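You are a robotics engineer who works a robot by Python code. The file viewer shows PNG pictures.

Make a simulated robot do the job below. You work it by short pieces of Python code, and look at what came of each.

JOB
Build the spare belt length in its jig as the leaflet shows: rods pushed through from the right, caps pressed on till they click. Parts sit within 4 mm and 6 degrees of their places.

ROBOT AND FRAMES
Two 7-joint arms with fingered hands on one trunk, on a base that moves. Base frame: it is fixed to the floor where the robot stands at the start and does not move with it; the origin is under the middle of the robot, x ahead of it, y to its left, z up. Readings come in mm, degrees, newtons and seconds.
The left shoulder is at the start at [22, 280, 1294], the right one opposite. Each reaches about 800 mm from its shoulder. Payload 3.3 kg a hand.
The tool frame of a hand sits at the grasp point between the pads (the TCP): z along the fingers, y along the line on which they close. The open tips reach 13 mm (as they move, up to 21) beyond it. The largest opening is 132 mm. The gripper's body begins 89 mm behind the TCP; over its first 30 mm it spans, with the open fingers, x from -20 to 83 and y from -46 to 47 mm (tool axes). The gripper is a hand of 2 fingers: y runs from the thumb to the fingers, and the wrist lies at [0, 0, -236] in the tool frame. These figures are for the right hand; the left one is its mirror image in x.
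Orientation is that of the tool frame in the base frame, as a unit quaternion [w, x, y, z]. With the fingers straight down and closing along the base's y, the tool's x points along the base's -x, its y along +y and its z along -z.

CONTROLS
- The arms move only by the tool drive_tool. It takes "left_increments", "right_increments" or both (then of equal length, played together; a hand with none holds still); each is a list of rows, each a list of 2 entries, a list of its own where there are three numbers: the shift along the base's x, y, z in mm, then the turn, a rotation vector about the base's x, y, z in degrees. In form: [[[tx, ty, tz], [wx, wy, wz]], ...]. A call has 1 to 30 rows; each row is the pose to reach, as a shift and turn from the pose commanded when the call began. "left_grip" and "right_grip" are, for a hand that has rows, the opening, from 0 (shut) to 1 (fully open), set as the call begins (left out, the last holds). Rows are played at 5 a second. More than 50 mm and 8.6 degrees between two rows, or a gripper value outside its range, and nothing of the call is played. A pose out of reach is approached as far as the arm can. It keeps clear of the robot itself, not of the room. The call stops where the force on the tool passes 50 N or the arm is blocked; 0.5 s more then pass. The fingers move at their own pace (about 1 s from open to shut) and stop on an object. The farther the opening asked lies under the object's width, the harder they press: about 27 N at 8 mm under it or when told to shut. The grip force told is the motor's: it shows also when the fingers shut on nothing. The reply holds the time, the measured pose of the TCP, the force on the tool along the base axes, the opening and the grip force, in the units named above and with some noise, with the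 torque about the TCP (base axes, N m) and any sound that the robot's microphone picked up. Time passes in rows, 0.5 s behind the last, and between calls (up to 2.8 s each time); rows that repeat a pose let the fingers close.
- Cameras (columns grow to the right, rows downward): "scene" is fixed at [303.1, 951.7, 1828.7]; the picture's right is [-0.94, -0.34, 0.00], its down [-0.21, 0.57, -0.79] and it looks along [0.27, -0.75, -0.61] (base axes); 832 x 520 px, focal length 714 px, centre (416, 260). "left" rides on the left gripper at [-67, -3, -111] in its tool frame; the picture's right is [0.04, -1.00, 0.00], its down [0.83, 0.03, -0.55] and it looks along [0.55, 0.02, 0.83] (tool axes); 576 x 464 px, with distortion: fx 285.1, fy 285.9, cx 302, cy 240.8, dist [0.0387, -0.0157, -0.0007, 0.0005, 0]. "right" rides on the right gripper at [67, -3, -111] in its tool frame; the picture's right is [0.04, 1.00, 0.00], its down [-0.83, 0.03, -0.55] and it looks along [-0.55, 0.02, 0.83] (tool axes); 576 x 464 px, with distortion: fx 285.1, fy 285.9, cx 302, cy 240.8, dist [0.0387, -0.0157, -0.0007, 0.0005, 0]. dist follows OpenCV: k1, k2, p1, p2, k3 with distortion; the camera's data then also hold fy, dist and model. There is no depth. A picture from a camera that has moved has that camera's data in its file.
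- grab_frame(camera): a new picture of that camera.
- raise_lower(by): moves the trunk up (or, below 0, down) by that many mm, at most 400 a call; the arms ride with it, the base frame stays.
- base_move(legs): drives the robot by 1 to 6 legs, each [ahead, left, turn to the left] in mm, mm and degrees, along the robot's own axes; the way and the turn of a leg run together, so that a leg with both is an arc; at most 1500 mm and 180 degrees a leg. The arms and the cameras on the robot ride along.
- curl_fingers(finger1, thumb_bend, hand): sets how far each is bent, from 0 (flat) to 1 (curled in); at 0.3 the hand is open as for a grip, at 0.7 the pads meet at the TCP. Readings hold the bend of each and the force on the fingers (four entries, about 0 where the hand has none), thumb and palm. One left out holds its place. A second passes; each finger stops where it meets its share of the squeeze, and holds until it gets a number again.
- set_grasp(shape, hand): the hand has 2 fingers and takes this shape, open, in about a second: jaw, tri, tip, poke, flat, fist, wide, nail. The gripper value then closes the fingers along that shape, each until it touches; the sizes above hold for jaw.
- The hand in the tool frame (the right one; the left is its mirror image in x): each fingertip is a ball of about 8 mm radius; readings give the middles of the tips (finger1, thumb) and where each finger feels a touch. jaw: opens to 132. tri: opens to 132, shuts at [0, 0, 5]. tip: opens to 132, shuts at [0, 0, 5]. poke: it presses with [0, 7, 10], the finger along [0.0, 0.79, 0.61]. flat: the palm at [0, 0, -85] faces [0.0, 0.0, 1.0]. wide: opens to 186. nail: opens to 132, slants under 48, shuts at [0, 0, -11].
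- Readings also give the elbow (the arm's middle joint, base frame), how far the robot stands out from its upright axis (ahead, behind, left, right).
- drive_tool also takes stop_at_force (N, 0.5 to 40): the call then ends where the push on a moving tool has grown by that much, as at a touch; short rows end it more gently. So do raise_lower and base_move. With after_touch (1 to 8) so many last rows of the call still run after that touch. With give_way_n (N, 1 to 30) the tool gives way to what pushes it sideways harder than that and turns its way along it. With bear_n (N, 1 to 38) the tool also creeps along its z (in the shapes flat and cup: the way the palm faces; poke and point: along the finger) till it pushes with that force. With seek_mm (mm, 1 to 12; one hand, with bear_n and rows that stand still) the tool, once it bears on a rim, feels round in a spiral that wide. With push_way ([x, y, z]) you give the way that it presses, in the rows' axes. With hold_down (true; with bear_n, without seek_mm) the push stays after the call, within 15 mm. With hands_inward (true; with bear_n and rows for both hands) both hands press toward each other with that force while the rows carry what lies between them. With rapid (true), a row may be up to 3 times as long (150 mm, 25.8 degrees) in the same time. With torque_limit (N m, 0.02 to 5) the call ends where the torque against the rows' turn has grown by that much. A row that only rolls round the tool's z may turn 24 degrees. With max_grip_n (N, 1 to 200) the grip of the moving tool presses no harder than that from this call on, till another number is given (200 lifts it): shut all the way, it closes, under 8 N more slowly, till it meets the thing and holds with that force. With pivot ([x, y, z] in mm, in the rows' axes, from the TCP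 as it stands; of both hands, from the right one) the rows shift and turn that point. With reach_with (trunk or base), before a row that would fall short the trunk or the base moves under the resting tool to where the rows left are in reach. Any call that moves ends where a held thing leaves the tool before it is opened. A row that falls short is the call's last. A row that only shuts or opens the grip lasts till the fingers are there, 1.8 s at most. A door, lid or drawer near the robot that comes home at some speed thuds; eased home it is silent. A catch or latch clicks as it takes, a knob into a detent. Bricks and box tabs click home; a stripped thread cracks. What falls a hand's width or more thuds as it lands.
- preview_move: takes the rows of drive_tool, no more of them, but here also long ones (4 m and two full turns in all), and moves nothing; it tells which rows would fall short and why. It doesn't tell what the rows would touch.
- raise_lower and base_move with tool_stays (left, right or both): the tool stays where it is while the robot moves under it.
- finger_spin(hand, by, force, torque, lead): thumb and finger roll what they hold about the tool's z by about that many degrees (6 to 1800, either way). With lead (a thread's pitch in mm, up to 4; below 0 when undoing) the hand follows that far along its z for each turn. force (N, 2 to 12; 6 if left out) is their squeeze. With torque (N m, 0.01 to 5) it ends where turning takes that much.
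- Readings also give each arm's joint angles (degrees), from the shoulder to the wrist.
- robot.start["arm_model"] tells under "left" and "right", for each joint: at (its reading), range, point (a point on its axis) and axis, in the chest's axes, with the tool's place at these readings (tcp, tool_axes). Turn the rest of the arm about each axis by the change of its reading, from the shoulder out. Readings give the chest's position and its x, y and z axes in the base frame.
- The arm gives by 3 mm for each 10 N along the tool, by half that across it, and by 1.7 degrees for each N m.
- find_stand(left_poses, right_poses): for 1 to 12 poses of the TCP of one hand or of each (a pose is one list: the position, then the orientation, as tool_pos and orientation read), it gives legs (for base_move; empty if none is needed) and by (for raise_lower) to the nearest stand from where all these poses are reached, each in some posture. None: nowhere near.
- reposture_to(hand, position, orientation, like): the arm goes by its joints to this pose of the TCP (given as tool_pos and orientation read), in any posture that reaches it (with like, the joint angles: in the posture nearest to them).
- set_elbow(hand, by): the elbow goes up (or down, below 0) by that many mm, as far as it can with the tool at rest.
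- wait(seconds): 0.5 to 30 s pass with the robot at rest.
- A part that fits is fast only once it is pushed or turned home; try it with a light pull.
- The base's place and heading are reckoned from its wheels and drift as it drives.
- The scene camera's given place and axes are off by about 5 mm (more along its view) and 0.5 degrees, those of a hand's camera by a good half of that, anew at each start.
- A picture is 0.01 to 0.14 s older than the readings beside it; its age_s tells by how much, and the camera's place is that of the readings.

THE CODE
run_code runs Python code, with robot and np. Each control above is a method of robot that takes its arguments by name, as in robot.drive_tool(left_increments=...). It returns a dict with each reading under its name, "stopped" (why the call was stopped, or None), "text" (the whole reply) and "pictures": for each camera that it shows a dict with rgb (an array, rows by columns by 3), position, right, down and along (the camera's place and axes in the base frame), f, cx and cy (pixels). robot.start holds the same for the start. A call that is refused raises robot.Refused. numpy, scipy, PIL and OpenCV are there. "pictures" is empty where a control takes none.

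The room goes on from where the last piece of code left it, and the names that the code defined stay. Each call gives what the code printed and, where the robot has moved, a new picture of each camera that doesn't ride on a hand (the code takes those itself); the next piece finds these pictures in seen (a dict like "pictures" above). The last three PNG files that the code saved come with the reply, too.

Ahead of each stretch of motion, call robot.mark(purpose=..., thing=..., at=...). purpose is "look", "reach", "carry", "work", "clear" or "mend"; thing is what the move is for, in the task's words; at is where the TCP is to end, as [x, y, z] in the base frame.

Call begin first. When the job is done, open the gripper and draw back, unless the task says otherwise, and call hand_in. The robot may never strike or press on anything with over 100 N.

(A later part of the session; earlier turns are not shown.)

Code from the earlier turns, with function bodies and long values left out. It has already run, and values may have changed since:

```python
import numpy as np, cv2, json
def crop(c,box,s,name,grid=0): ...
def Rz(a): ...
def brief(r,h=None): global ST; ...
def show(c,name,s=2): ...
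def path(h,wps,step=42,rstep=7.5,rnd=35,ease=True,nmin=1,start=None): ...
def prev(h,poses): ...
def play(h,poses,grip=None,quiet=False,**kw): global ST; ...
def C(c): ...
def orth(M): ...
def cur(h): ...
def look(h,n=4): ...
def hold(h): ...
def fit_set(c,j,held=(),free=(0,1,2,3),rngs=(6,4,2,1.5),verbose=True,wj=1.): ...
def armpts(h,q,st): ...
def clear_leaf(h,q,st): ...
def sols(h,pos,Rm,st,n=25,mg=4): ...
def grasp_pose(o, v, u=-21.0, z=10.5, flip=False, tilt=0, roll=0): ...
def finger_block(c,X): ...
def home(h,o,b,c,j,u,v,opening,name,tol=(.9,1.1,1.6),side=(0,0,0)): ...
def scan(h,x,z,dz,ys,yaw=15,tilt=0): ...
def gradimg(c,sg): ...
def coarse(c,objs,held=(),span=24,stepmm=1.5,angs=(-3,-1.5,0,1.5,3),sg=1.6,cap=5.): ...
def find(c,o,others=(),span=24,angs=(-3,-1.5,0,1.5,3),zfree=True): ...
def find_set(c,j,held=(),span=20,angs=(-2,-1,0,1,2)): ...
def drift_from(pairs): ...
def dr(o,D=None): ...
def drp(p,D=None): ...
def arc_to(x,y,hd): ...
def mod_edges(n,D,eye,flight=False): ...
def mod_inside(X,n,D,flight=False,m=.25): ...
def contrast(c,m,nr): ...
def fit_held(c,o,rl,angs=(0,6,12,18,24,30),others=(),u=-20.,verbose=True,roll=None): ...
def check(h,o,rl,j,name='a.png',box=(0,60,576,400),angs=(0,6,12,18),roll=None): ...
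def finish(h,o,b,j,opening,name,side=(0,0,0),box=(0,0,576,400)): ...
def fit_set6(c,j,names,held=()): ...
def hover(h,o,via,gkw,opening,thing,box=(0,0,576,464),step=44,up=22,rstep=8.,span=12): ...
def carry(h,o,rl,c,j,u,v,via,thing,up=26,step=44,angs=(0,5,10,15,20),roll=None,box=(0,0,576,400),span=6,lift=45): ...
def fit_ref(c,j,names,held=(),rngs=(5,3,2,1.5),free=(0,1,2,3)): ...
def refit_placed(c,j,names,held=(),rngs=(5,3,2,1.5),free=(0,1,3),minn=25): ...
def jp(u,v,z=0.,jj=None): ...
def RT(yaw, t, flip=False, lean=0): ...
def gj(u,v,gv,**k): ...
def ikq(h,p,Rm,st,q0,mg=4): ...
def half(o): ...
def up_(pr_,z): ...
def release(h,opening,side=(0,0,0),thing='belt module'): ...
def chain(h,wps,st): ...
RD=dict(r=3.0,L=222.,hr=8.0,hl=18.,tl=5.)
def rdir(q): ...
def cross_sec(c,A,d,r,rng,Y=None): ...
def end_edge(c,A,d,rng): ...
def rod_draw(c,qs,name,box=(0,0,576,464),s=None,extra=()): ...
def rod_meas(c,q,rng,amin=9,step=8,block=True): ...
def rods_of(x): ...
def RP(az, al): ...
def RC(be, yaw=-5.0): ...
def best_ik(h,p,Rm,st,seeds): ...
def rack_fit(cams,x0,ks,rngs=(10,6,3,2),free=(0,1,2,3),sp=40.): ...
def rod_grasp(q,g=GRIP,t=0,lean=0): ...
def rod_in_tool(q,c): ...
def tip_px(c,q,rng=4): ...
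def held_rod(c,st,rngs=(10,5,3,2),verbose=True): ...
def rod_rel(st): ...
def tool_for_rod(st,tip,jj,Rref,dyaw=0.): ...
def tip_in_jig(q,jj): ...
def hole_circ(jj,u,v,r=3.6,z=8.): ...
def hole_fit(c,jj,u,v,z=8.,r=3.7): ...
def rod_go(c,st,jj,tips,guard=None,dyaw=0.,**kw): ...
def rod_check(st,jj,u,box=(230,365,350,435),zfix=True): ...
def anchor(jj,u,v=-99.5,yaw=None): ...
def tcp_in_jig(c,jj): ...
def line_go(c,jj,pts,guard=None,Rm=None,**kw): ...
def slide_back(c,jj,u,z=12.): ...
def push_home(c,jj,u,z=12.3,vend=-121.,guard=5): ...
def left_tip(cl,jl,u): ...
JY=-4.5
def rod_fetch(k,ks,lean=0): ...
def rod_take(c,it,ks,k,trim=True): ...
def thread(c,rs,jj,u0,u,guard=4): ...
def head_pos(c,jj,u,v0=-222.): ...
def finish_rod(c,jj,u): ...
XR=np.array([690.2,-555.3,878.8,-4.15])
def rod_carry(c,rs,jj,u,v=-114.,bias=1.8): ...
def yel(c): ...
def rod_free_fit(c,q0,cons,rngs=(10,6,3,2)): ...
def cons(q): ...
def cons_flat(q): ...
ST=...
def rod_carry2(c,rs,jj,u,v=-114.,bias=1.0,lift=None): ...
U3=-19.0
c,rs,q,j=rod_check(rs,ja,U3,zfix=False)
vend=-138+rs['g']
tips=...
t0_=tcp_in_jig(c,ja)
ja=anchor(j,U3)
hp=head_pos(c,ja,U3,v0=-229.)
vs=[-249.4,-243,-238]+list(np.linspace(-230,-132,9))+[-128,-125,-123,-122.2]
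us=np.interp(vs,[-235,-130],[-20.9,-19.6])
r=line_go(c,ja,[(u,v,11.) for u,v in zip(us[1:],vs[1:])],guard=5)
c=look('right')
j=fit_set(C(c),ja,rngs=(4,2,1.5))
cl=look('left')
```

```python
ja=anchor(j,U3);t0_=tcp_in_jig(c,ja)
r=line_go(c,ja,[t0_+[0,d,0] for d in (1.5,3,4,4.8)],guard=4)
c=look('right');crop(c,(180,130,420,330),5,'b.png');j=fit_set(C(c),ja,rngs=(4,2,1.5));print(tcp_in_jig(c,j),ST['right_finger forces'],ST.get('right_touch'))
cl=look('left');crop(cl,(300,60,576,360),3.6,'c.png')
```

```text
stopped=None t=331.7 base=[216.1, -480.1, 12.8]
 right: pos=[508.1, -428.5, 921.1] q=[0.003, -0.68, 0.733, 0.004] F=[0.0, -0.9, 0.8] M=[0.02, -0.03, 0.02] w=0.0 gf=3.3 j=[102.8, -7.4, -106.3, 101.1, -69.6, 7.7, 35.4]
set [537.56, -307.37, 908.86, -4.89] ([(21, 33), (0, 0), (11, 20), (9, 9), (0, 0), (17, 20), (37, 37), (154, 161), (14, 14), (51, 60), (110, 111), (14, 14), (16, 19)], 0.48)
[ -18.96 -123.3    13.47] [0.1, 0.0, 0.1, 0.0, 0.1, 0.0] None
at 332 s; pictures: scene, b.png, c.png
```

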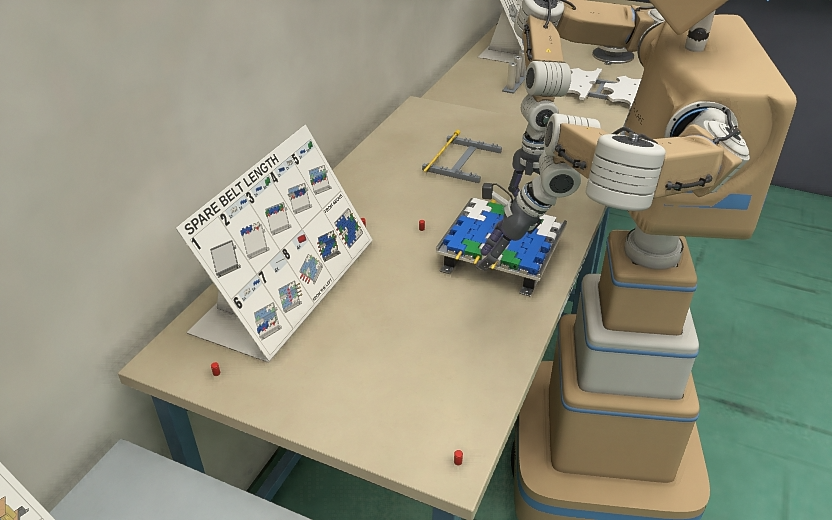

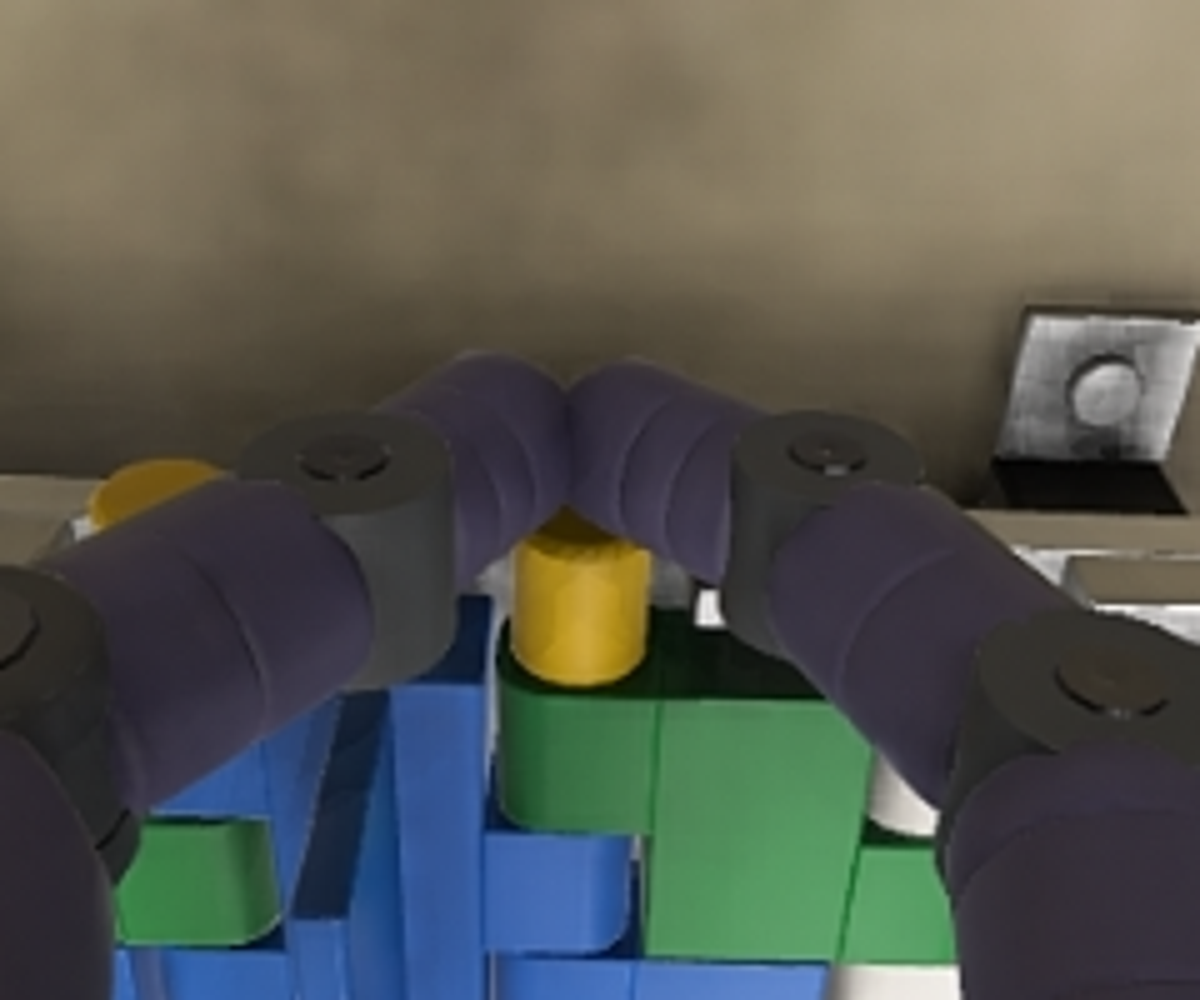

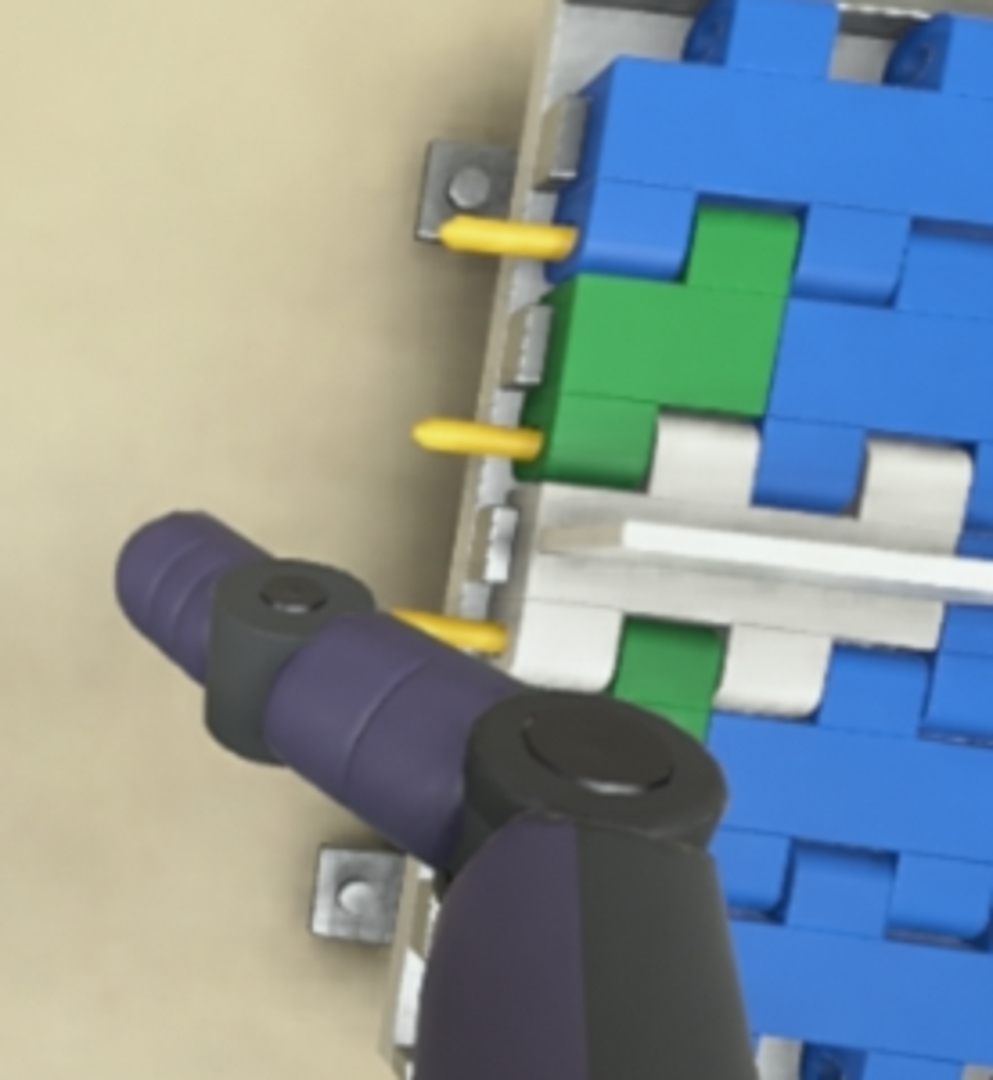

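```python
def rod_grasp_n(q,g=144.,lean=0,z=-8.3):
    Rm=RT(q[3],0,lean=lean);return np.array(q[:3])-g*rdir(q)-Rm@np.array([0,-.8,z]),Rm
q4=np.r_[XR[:3]+Rz(XR[3])@[120,0,0],XR[3],0]
p0,R0_=cur('right');dv=Rz(JY)@[0,1,0]
for lean in (0,4,8,12):
    gp,gR=rod_grasp_n(q4,lean=lean)
    pp=path('right',[(p0-35*dv+[0,0,10],R0_),(gp+[-15,15,60],gR),(gp+[0,0,30],gR),(gp+[0,0,-4],gR),(gp+[0,0,45],gR)],rnd=1,step=44)
    print(lean,gp,prev('right',pp).split('\n')[0][:200])
print(RD)
```

```text
0 [ 798.67 -707.55  870.5 ] every row is in reach
4 [ 799.25 -707.59  870.46] every row is in reach
8 [ 799.83 -707.63  870.47] every row is in reach
12 [ 800.41 -707.67  870.52] every row is in reach
{'r': 2.8, 'L': 222.0, 'hr': 7.0, 'hl': 16.0, 'tl': 5.0}
at 332 s; pictures: scene
```

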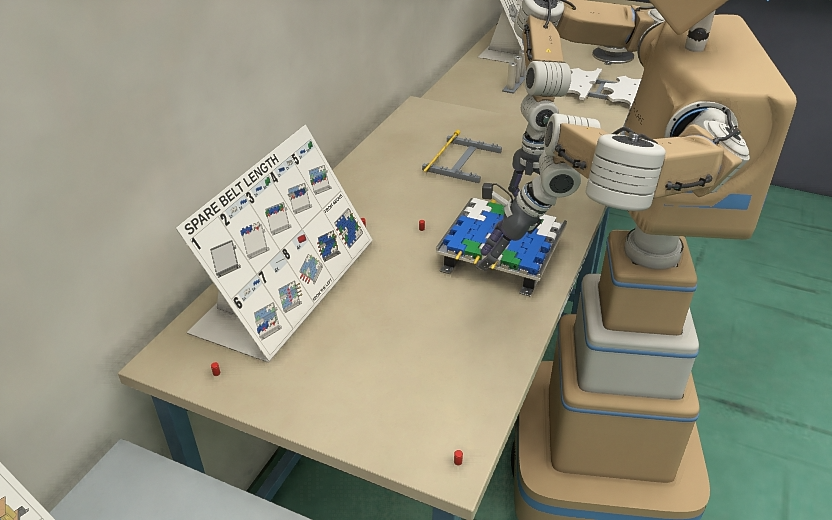

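```python
gp,gR=rod_grasp_n(q4)
pp=path('right',[(p0-35*dv+[0,0,8],R0_),(gp+[-55,8,68],gR)],rnd=30,step=44)
robot.mark(purpose='reach',thing='yellow rod',at=gp.tolist())
play('right',pp,grip=12/132)
r=robot.set_grasp(shape='nail',hand='right');brief(r,'right')
c1=look('right');x,RO=rack_fit([C(c1)],XR,(3,),rngs=(9,5,3,2),free=(0,1,3));rod_draw(C(c1),RO.values(),'a.png');print(RO)
```

```text
stopped=None t=334.7 base=[216.1, -480.1, 12.8]
 right: pos=[745.0, -697.9, 939.0] q=[0.0, -0.68, 0.733, 0.002] F=[0.2, -0.7, 0.6] M=[0.0, -0.02, 0.01] w=12.1 gf=0.0 j=[109.1, 30.8, -126.8, 77.2, -66.4, 21.2, -27.0]
stopped=None t=335.6 base=[216.1, -480.1, 12.8]
 right: pos=[744.0, -697.9, 938.4] q=[0.0, -0.68, 0.733, 0.002] F=[-0.4, 0.5, -0.3] M=[-0.02, -0.02, -0.02] w=124.3 gf=0.0 j=[109.1, 30.8, -126.7, 77.4, -66.4, 21.0, -26.7]
rack [ 690.64 -554.13  878.8    -4.22] res 0.02 [{3: (27, 1)}] dia [np.float64(5.68)]
{3: array([ 810.32, -562.95,  878.8 ,   -4.22,    0.  ])}
at 336 s; pictures: scene, a.png
```

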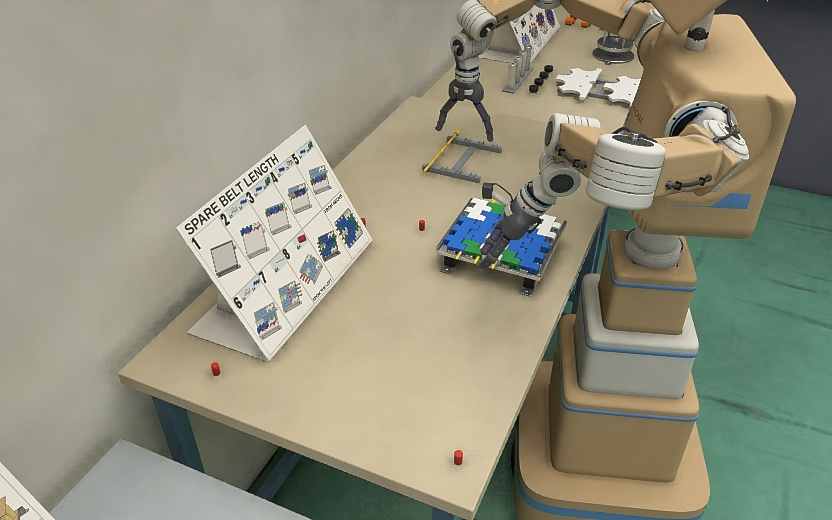

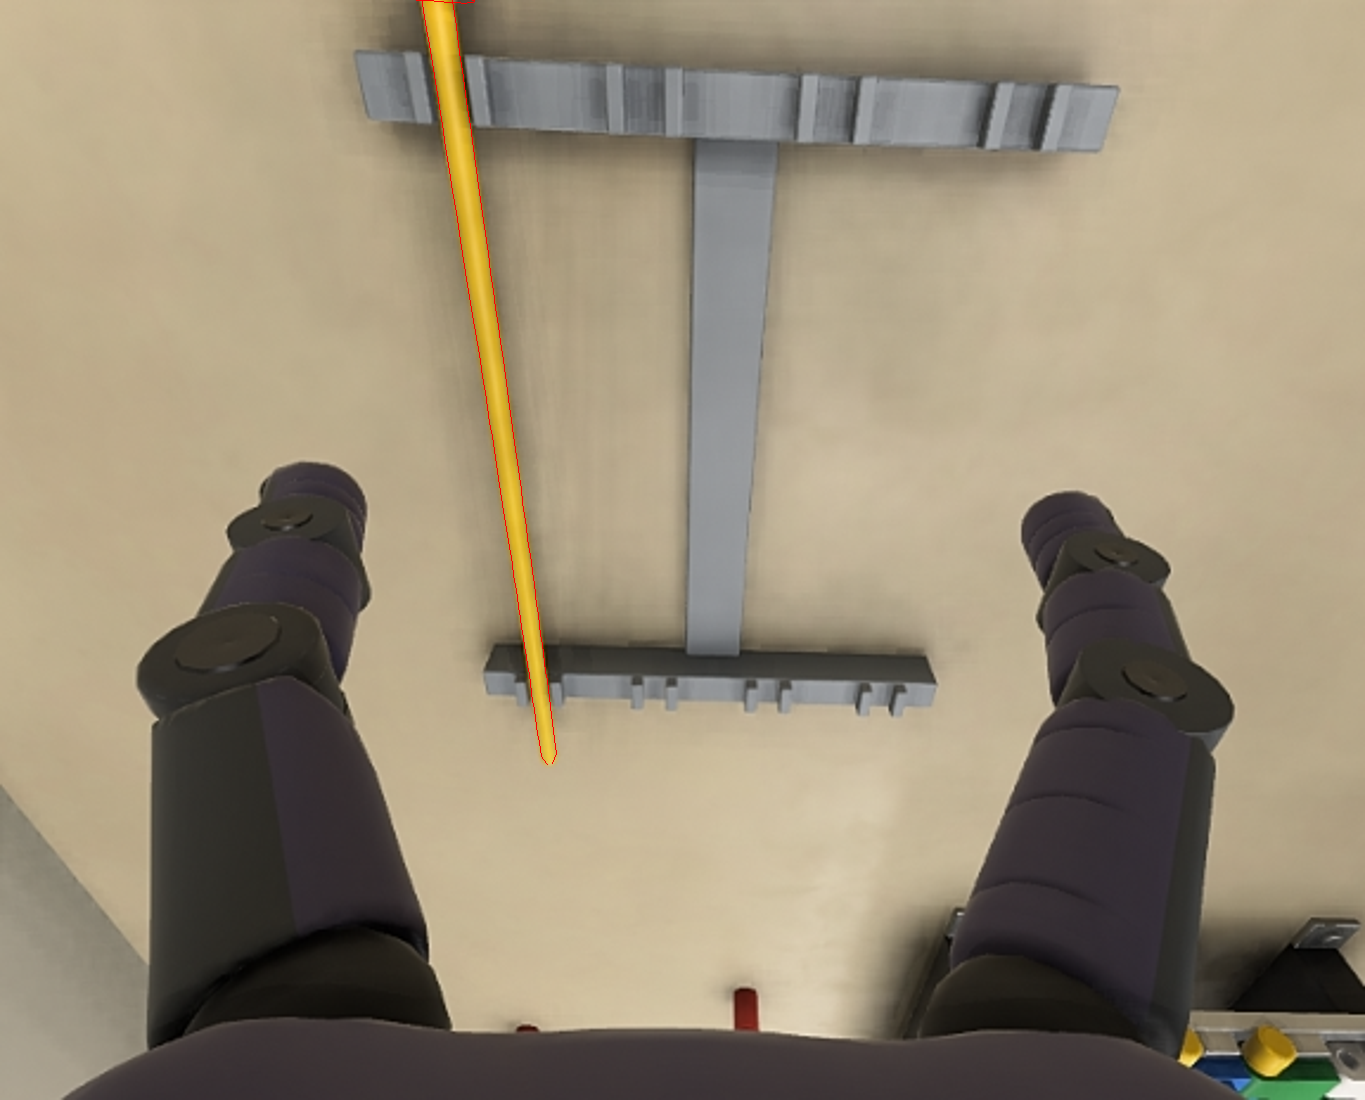

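```python
gp,gR=rod_grasp_n(RO[3]);p,Rm,_=c1['tool'];p0,R0_=cur('right');g0=gp-p+p0
pp=path('right',[(g0+[0,0,44],gR),(g0+[0,0,28],gR)],rnd=20,step=11)
print(len(pp))
play('right',pp,grip=18/132)
c2=look('right');x2,RO2=rack_fit([C(c2)],x,(3,),rngs=(7,4,2),free=(0,1,3));print(rod_in_tool(RO2[3],c2))
x3,RO3=rack_fit([C(c1),C(c2)],x2,(3,),rngs=(5,3,2),free=(0,1,2,3));print(rod_in_tool(RO3[3],c2))
rod_draw(C(c2),RO2.values(),'a.png');print(ST['right_fingertips'])
```

```text
8
stopped=None t=338.6 base=[216.1, -480.1, 12.8]
 right: pos=[796.3, -708.0, 898.5] q=[0.001, -0.68, 0.733, -0.001] F=[-1.0, 0.2, 0.3] M=[-0.02, 0.02, -0.01] w=18.0 gf=0.0 j=[97.7, 20.8, -128.5, 47.3, -65.9, 28.3, -42.2]
rack [ 688.64 -554.39  878.8    -4.28] res 0.06 [{3: (27, 1)}] dia [np.float64(5.49)]
{'g': np.float64(144.15), 'y': np.float64(-1.35), 'z': np.float64(18.65), 'd': array([-1., -0., -0.])}
rack [ 687.77 -563.5   885.81   -4.25] res 0.05 [{3: (27, 1)}, {3: (27, 1)}] dia [np.float64(5.45), np.float64(5.21)]
{'g': np.float64(135.08), 'y': np.float64(-1.28), 'z': np.float64(11.64), 'd': array([-1., -0., -0.])}
[[0.0, 13.9, -12.3], [0.6, -18.1, -13.4]]
at 339 s; pictures: scene, a.png
```

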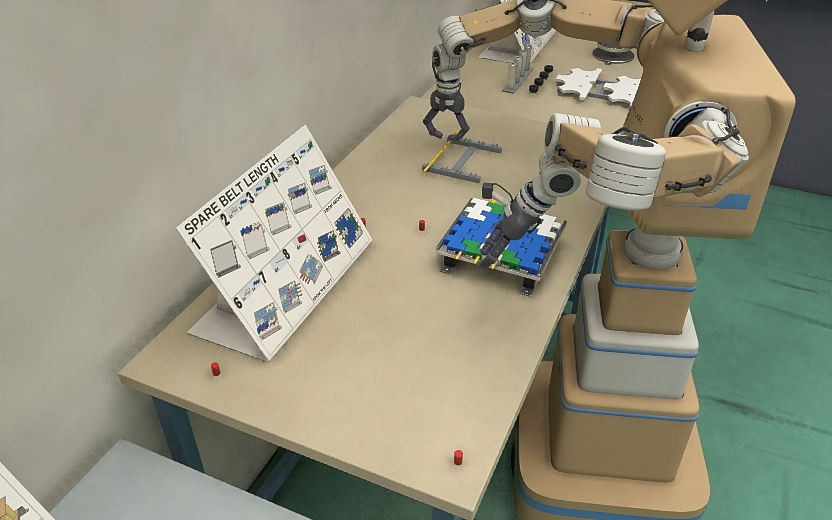

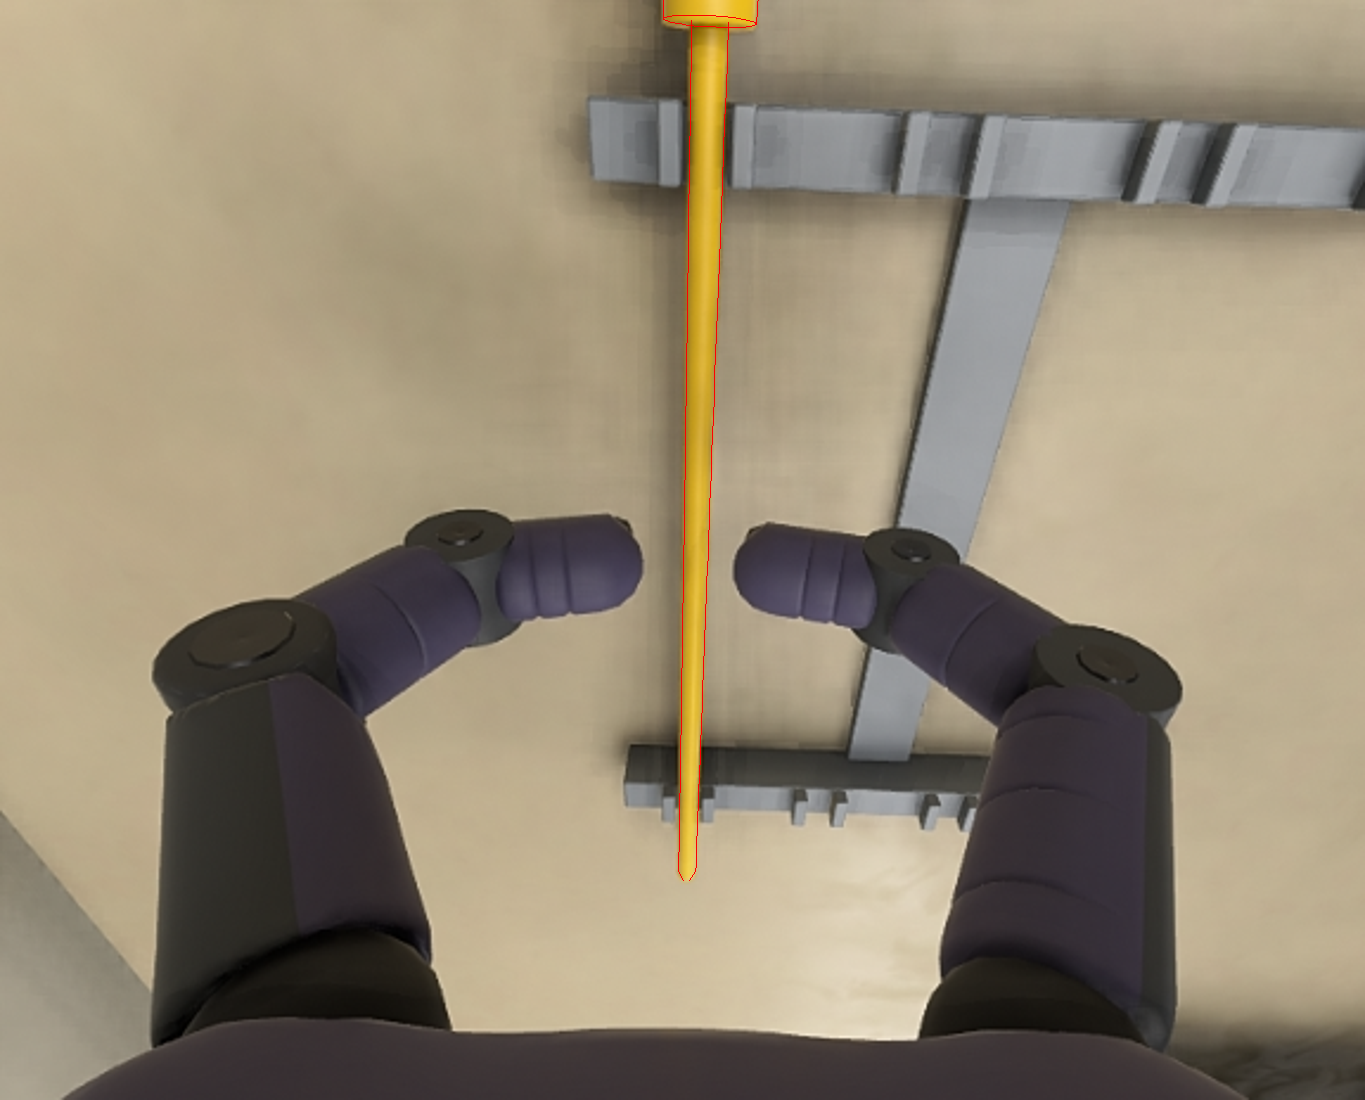

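```python
it=rod_in_tool(RO2[3],c2);p,Rm,_=c2['tool'];p0,R0_=cur('right');dl=Rm@np.array([0,it['y']+1.6,it['z']+8.6])
r=play('right',[(p0+dl*f,R0_) for f in (.3,.62,.86,.97,1.)],stop_at_force=5)
c=look('right');x2,RO2=rack_fit([C(c)],x2,(3,),rngs=(7,4,2),free=(0,1,3));it=rod_in_tool(RO2[3],c);print(it,ST['right_fingertips'])
rod_draw(C(c),RO2.values(),'a.png')
```

```text
stopped=None t=340.3 base=[216.1, -480.1, 12.8]
 right: pos=[797.0, -707.6, 870.5] q=[0.0, -0.68, 0.733, -0.001] F=[0.4, -0.5, 1.0] M=[-0.01, 0.02, 0.0] w=17.6 gf=0.0 j=[93.7, 19.7, -129.1, 44.2, -63.0, 28.1, -42.2]
rack [ 691.09 -550.26  878.8    -4.31] res 0.05 [{3: (27, 1)}] dia [np.float64(5.51)]
{'g': np.float64(148.1), 'y': np.float64(-1.67), 'z': np.float64(-8.27), 'd': array([-1., -0.,  0.])} [[-1.0, 16.5, -11.5], [-0.5, -18.4, -11.6]]
at 340 s; pictures: scene, a.png
```

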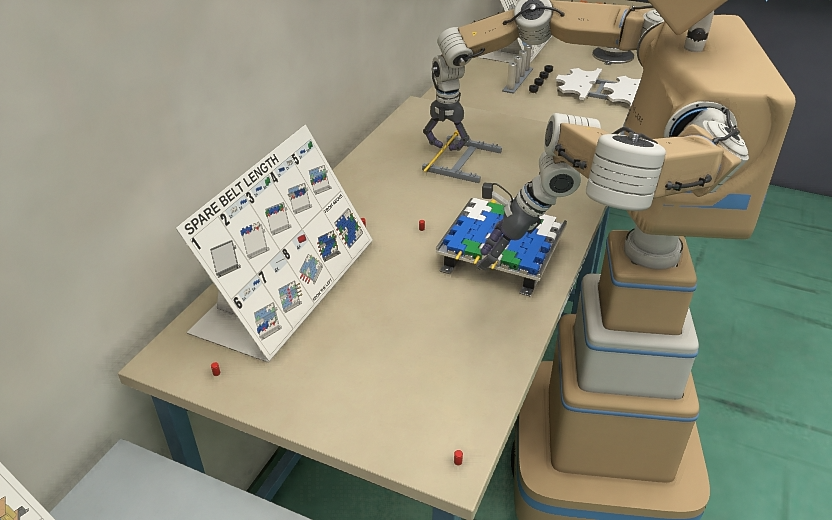

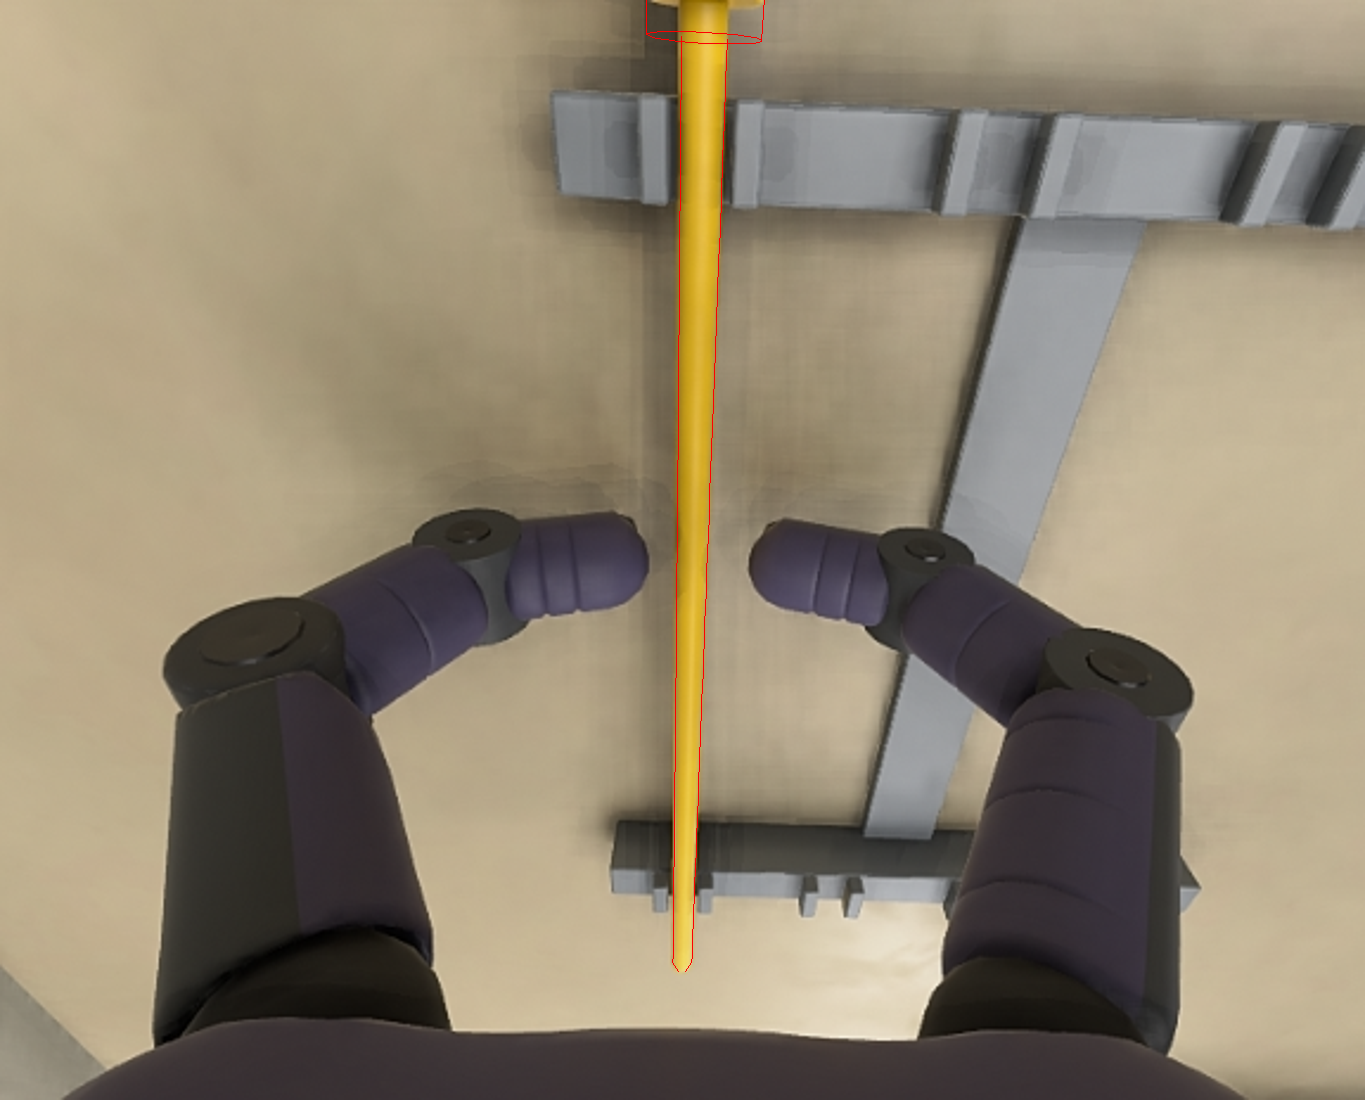

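```python
p0,R0_=cur('right')
r=play('right',[(p0+[0,0,1.2],R0_)]*5,grip=0,max_grip_n=6)
print(ST['right_finger forces'],ST.get('right_touch'),ST['right_fingertips'])
c=look('right');rs,q=held_rod(c,dict(g=144.,z=-9.3,y=-1.,yaw=0.,pitch=0.))
rod_draw(C(c),[q],'b.png',box=(200,0,400,464))
crop(c,(200,150,400,300),5,'a.png')
```

```text
stopped=None t=341.6 base=[216.1, -480.1, 12.8]
 right: pos=[797.8, -706.9, 870.8] q=[0.001, -0.68, 0.733, -0.001] F=[-0.5, -0.6, 0.0] M=[0.0, 0.01, 0.01] w=2.1 gf=6.4 j=[93.9, 19.4, -129.2, 43.9, -63.1, 28.3, -42.2]
[3.2, 0.1, 0.0, 0.0, 3.5, 0.0] [[0.6, 1.1, -9.3], [-0.1, -4.4, -8.7]] [[-0.3, 6.5, -12.4], [0.1, -9.3, -12.1]]
rod in hand {'g': 144.0, 'z': -9.3, 'y': -1.41, 'yaw': -0.16, 'pitch': -0.44, 'ok': 1.0} q [809.58, -563.67, 878.45, -4.42, -0.5] 30 0.04 dia head/tip side [np.float64(5.85), np.float64(5.77)]
at 342 s; pictures: scene, b.png, a.png
```

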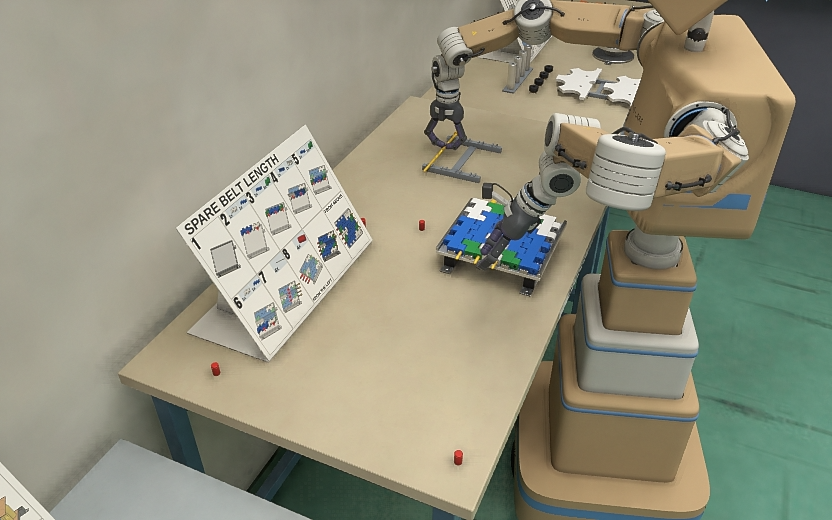

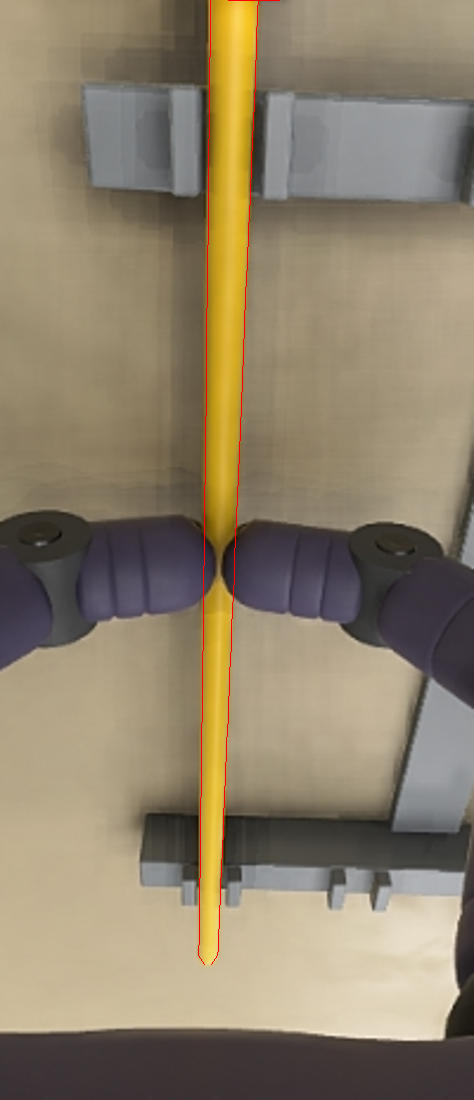

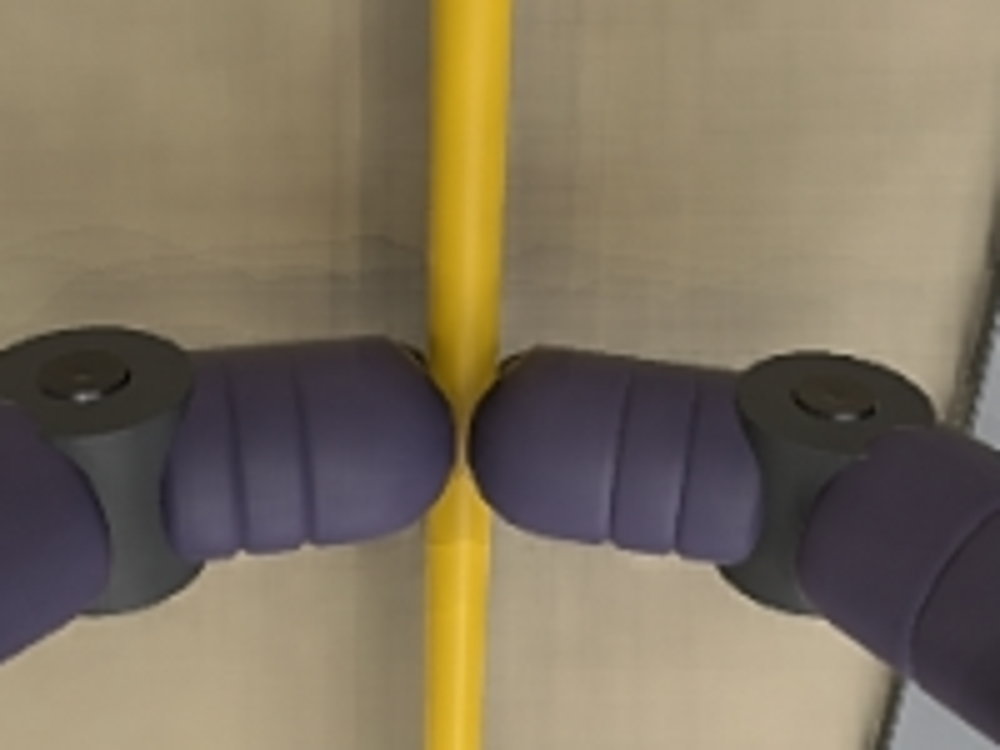

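```python
p0,R0_=cur('right');U4=-59.2
robot.mark(purpose='carry',thing='yellow rod',at=jp(U4,-258,-1).tolist())
r=play('right',[(p0+[0,0,z],R0_) for z in (5,13,21,29,36)])
print(ST['right_finger forces'],ST.get('right_touch'))
c=look('right');rs,q=held_rod(c,dict(rs,z=-8.8))
tz=np.mean([t[2] for t in ST['right_touch']])
if rs['ok'] and abs(rs['pitch'])<3 and -11.5<tz<-7 and min(ST['right_finger forces'][0],ST['right_finger forces'][4])>2:
    c,rs,q,j=rod_carry2(c,rs,anchor(j,U4),U4,bias=1.5)
show(c,'a.png',1.5)
```

```text
stopped=None t=343.0 base=[216.1, -480.1, 12.8]
 right: pos=[798.1, -707.7, 909.1] q=[0.001, -0.68, 0.733, -0.001] F=[0.3, -0.5, 0.2] M=[0.02, 0.0, 0.03] w=0.2 gf=5.8 j=[99.0, 20.9, -128.3, 47.6, -67.1, 28.7, -42.7]
[5.0, 0.1, 0.0, 0.0, 5.6, 0.0] [[0.4, 1.1, -5.7], [-0.8, -4.3, -4.5]]
rod in hand {'g': 144.0, 'z': -8.8, 'y': -1.43, 'yaw': -0.1, 'pitch': -0.81, 'ok': 1.0} q [810.56, -564.14, 915.43, -4.32, -0.76] 30 0.03 dia head/tip side [np.float64(5.75), np.float64(5.67)]
at 343 s; pictures: scene, a.png
```

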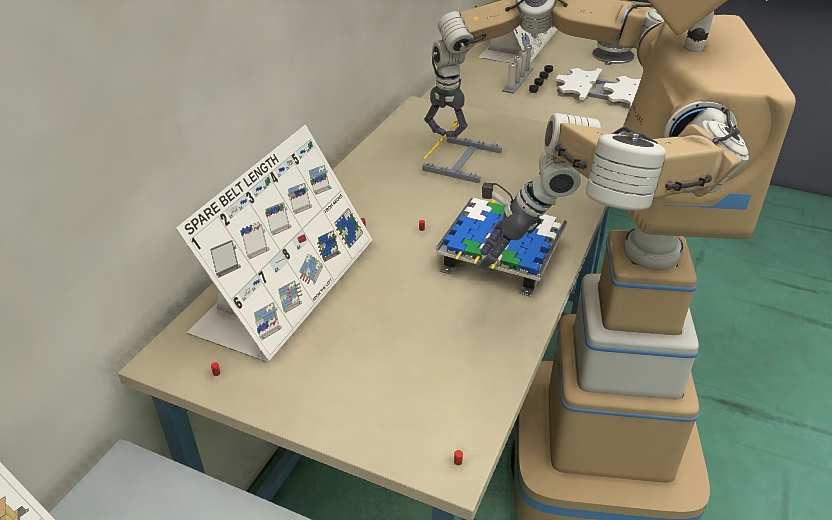

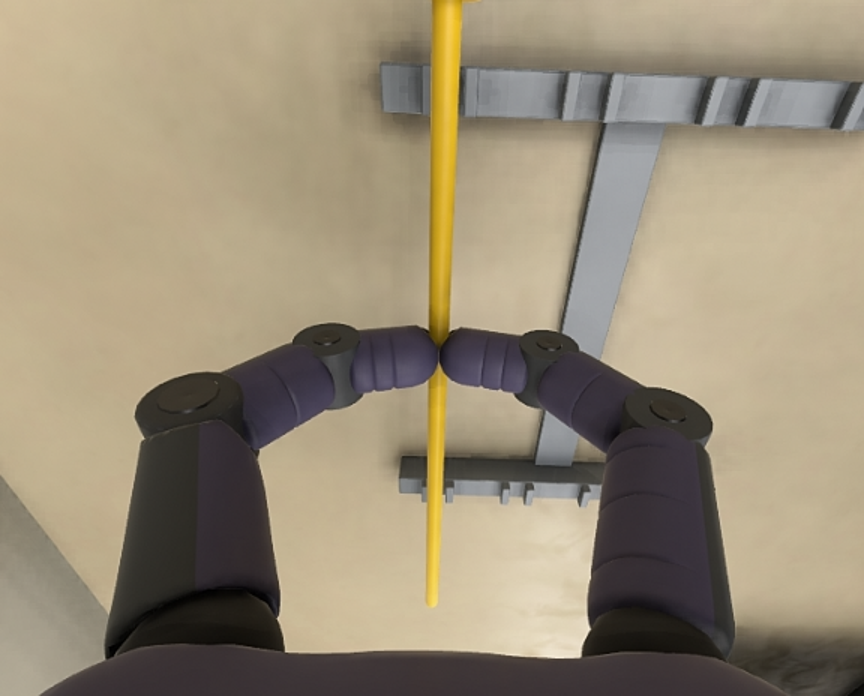

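```python
for i in range(3):
    r_=robot.grab_frame(camera='right')
    print({k:r_.get(k) for k in ('clock','right_width','right_finger forces','right_touch','right_fingertips','right_finger_force')})
c=look('right');rs2,q=held_rod(c,dict(rs,z=-6.));crop(c,(240,190,350,270),9,'a.png');crop(c,(240,0,360,60),9,'b.png')
```

```text
{'clock': None, 'right_width': None, 'right_finger forces': None, 'right_touch': None, 'right_fingertips': None, 'right_finger_force': None}
{'clock': None, 'right_width': None, 'right_finger forces': None, 'right_touch': None, 'right_fingertips': None, 'right_finger_force': None}
{'clock': None, 'right_width': None, 'right_finger forces': None, 'right_touch': None, 'right_fingertips': None, 'right_finger_force': None}
rod in hand {'g': 144.0, 'z': -6.0, 'y': -1.47, 'yaw': -0.09, 'pitch': 0.29, 'ok': 1.0} q [810.56, -564.13, 915.41, -4.3, 0.34] 30 0.03 dia head/tip side [np.float64(5.97), np.float64(5.76)]
at 343 s; pictures: a.png, b.png
```

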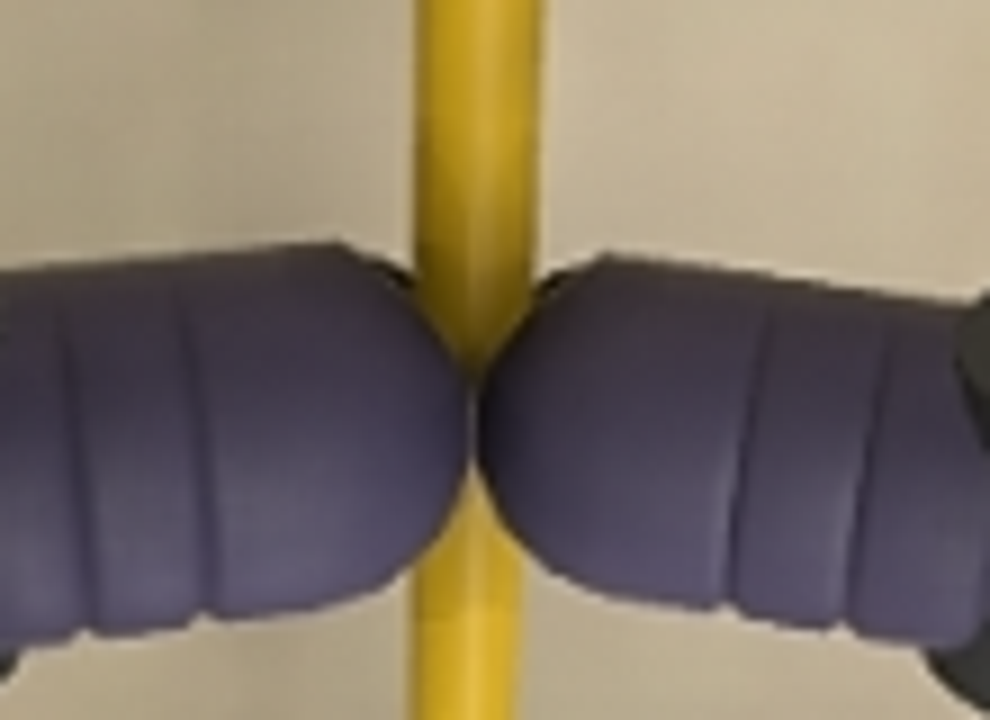

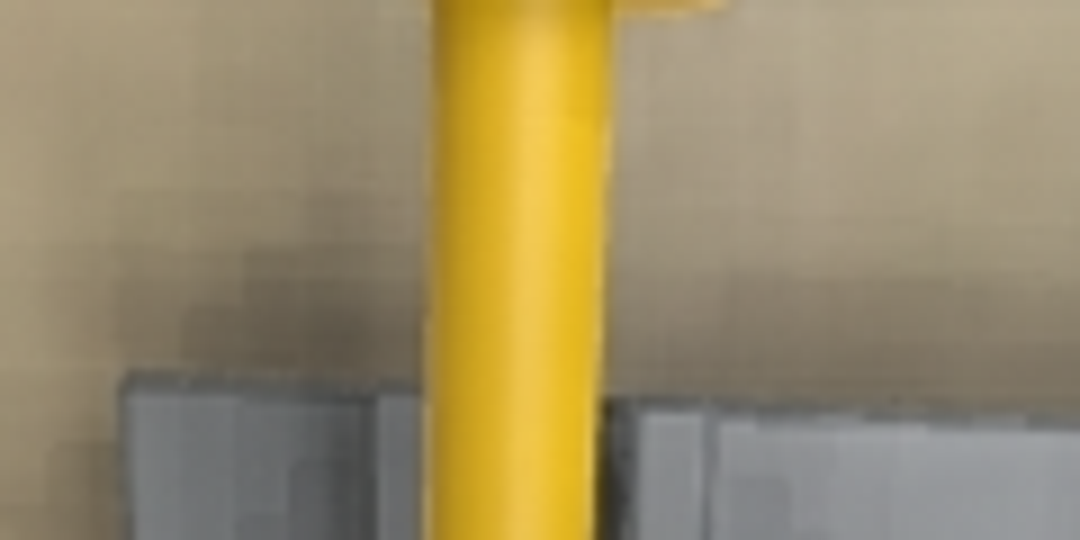

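```python
rs,q=held_rod(c,dict(rs,z=-7.))
c,rs,q,j=rod_carry2(c,rs,anchor(j,U4),U4,bias=1.5)
show(c,'a.png',1.5)
```

```text
rod in hand {'g': 144.0, 'z': -7.0, 'y': -1.46, 'yaw': -0.09, 'pitch': -0.11, 'ok': 1.0} q [810.56, -564.13, 915.41, -4.31, -0.06] 30 0.03 dia head/tip side [np.float64(5.87), np.float64(5.73)]
15 every row is in reach [ 457.7  -559.47  909.86]
stopped=None t=347.2 base=[216.1, -480.0, 12.8]
 right: pos=[457.0, -558.8, 910.0] q=[0.001, -0.68, 0.733, 0.001] F=[-0.1, 0.3, 0.2] M=[0.0, 0.01, 0.01] w=0.4 gf=6.0 j=[103.7, 7.5, -110.4, 137.6, -68.0, -5.0, 54.2]
[5.1, 0.0, 0.0, 0.0, 5.4, 0.1] [[1.3, 1.5, -4.9], [0.9, -4.0, -4.6]]
rod in hand {'g': 144.0, 'z': -7.0, 'y': -1.58, 'yaw': 0.01, 'pitch': -1.12, 'ok': 1.0} q [468.92, -415.66, 915.13, -4.22, -1.06] 30 0.04 dia head/tip side [np.float64(5.83), np.float64(5.79)]
set [535.49, -310.45, 910.97, -3.64] ([(41, 44), (0, 0), (0, 0), (0, 0), (0, 0), (0, 0), (0, 0), (0, 0), (0, 0), (12, 17), (0, 0), (0, 0), (28, 28)], 0.38)
tip in jig [ -59.75 -109.22    4.16   -0.58   -1.06] hole [-60.1   8.3]
at 347 s; pictures: scene, b.png, a.png
```

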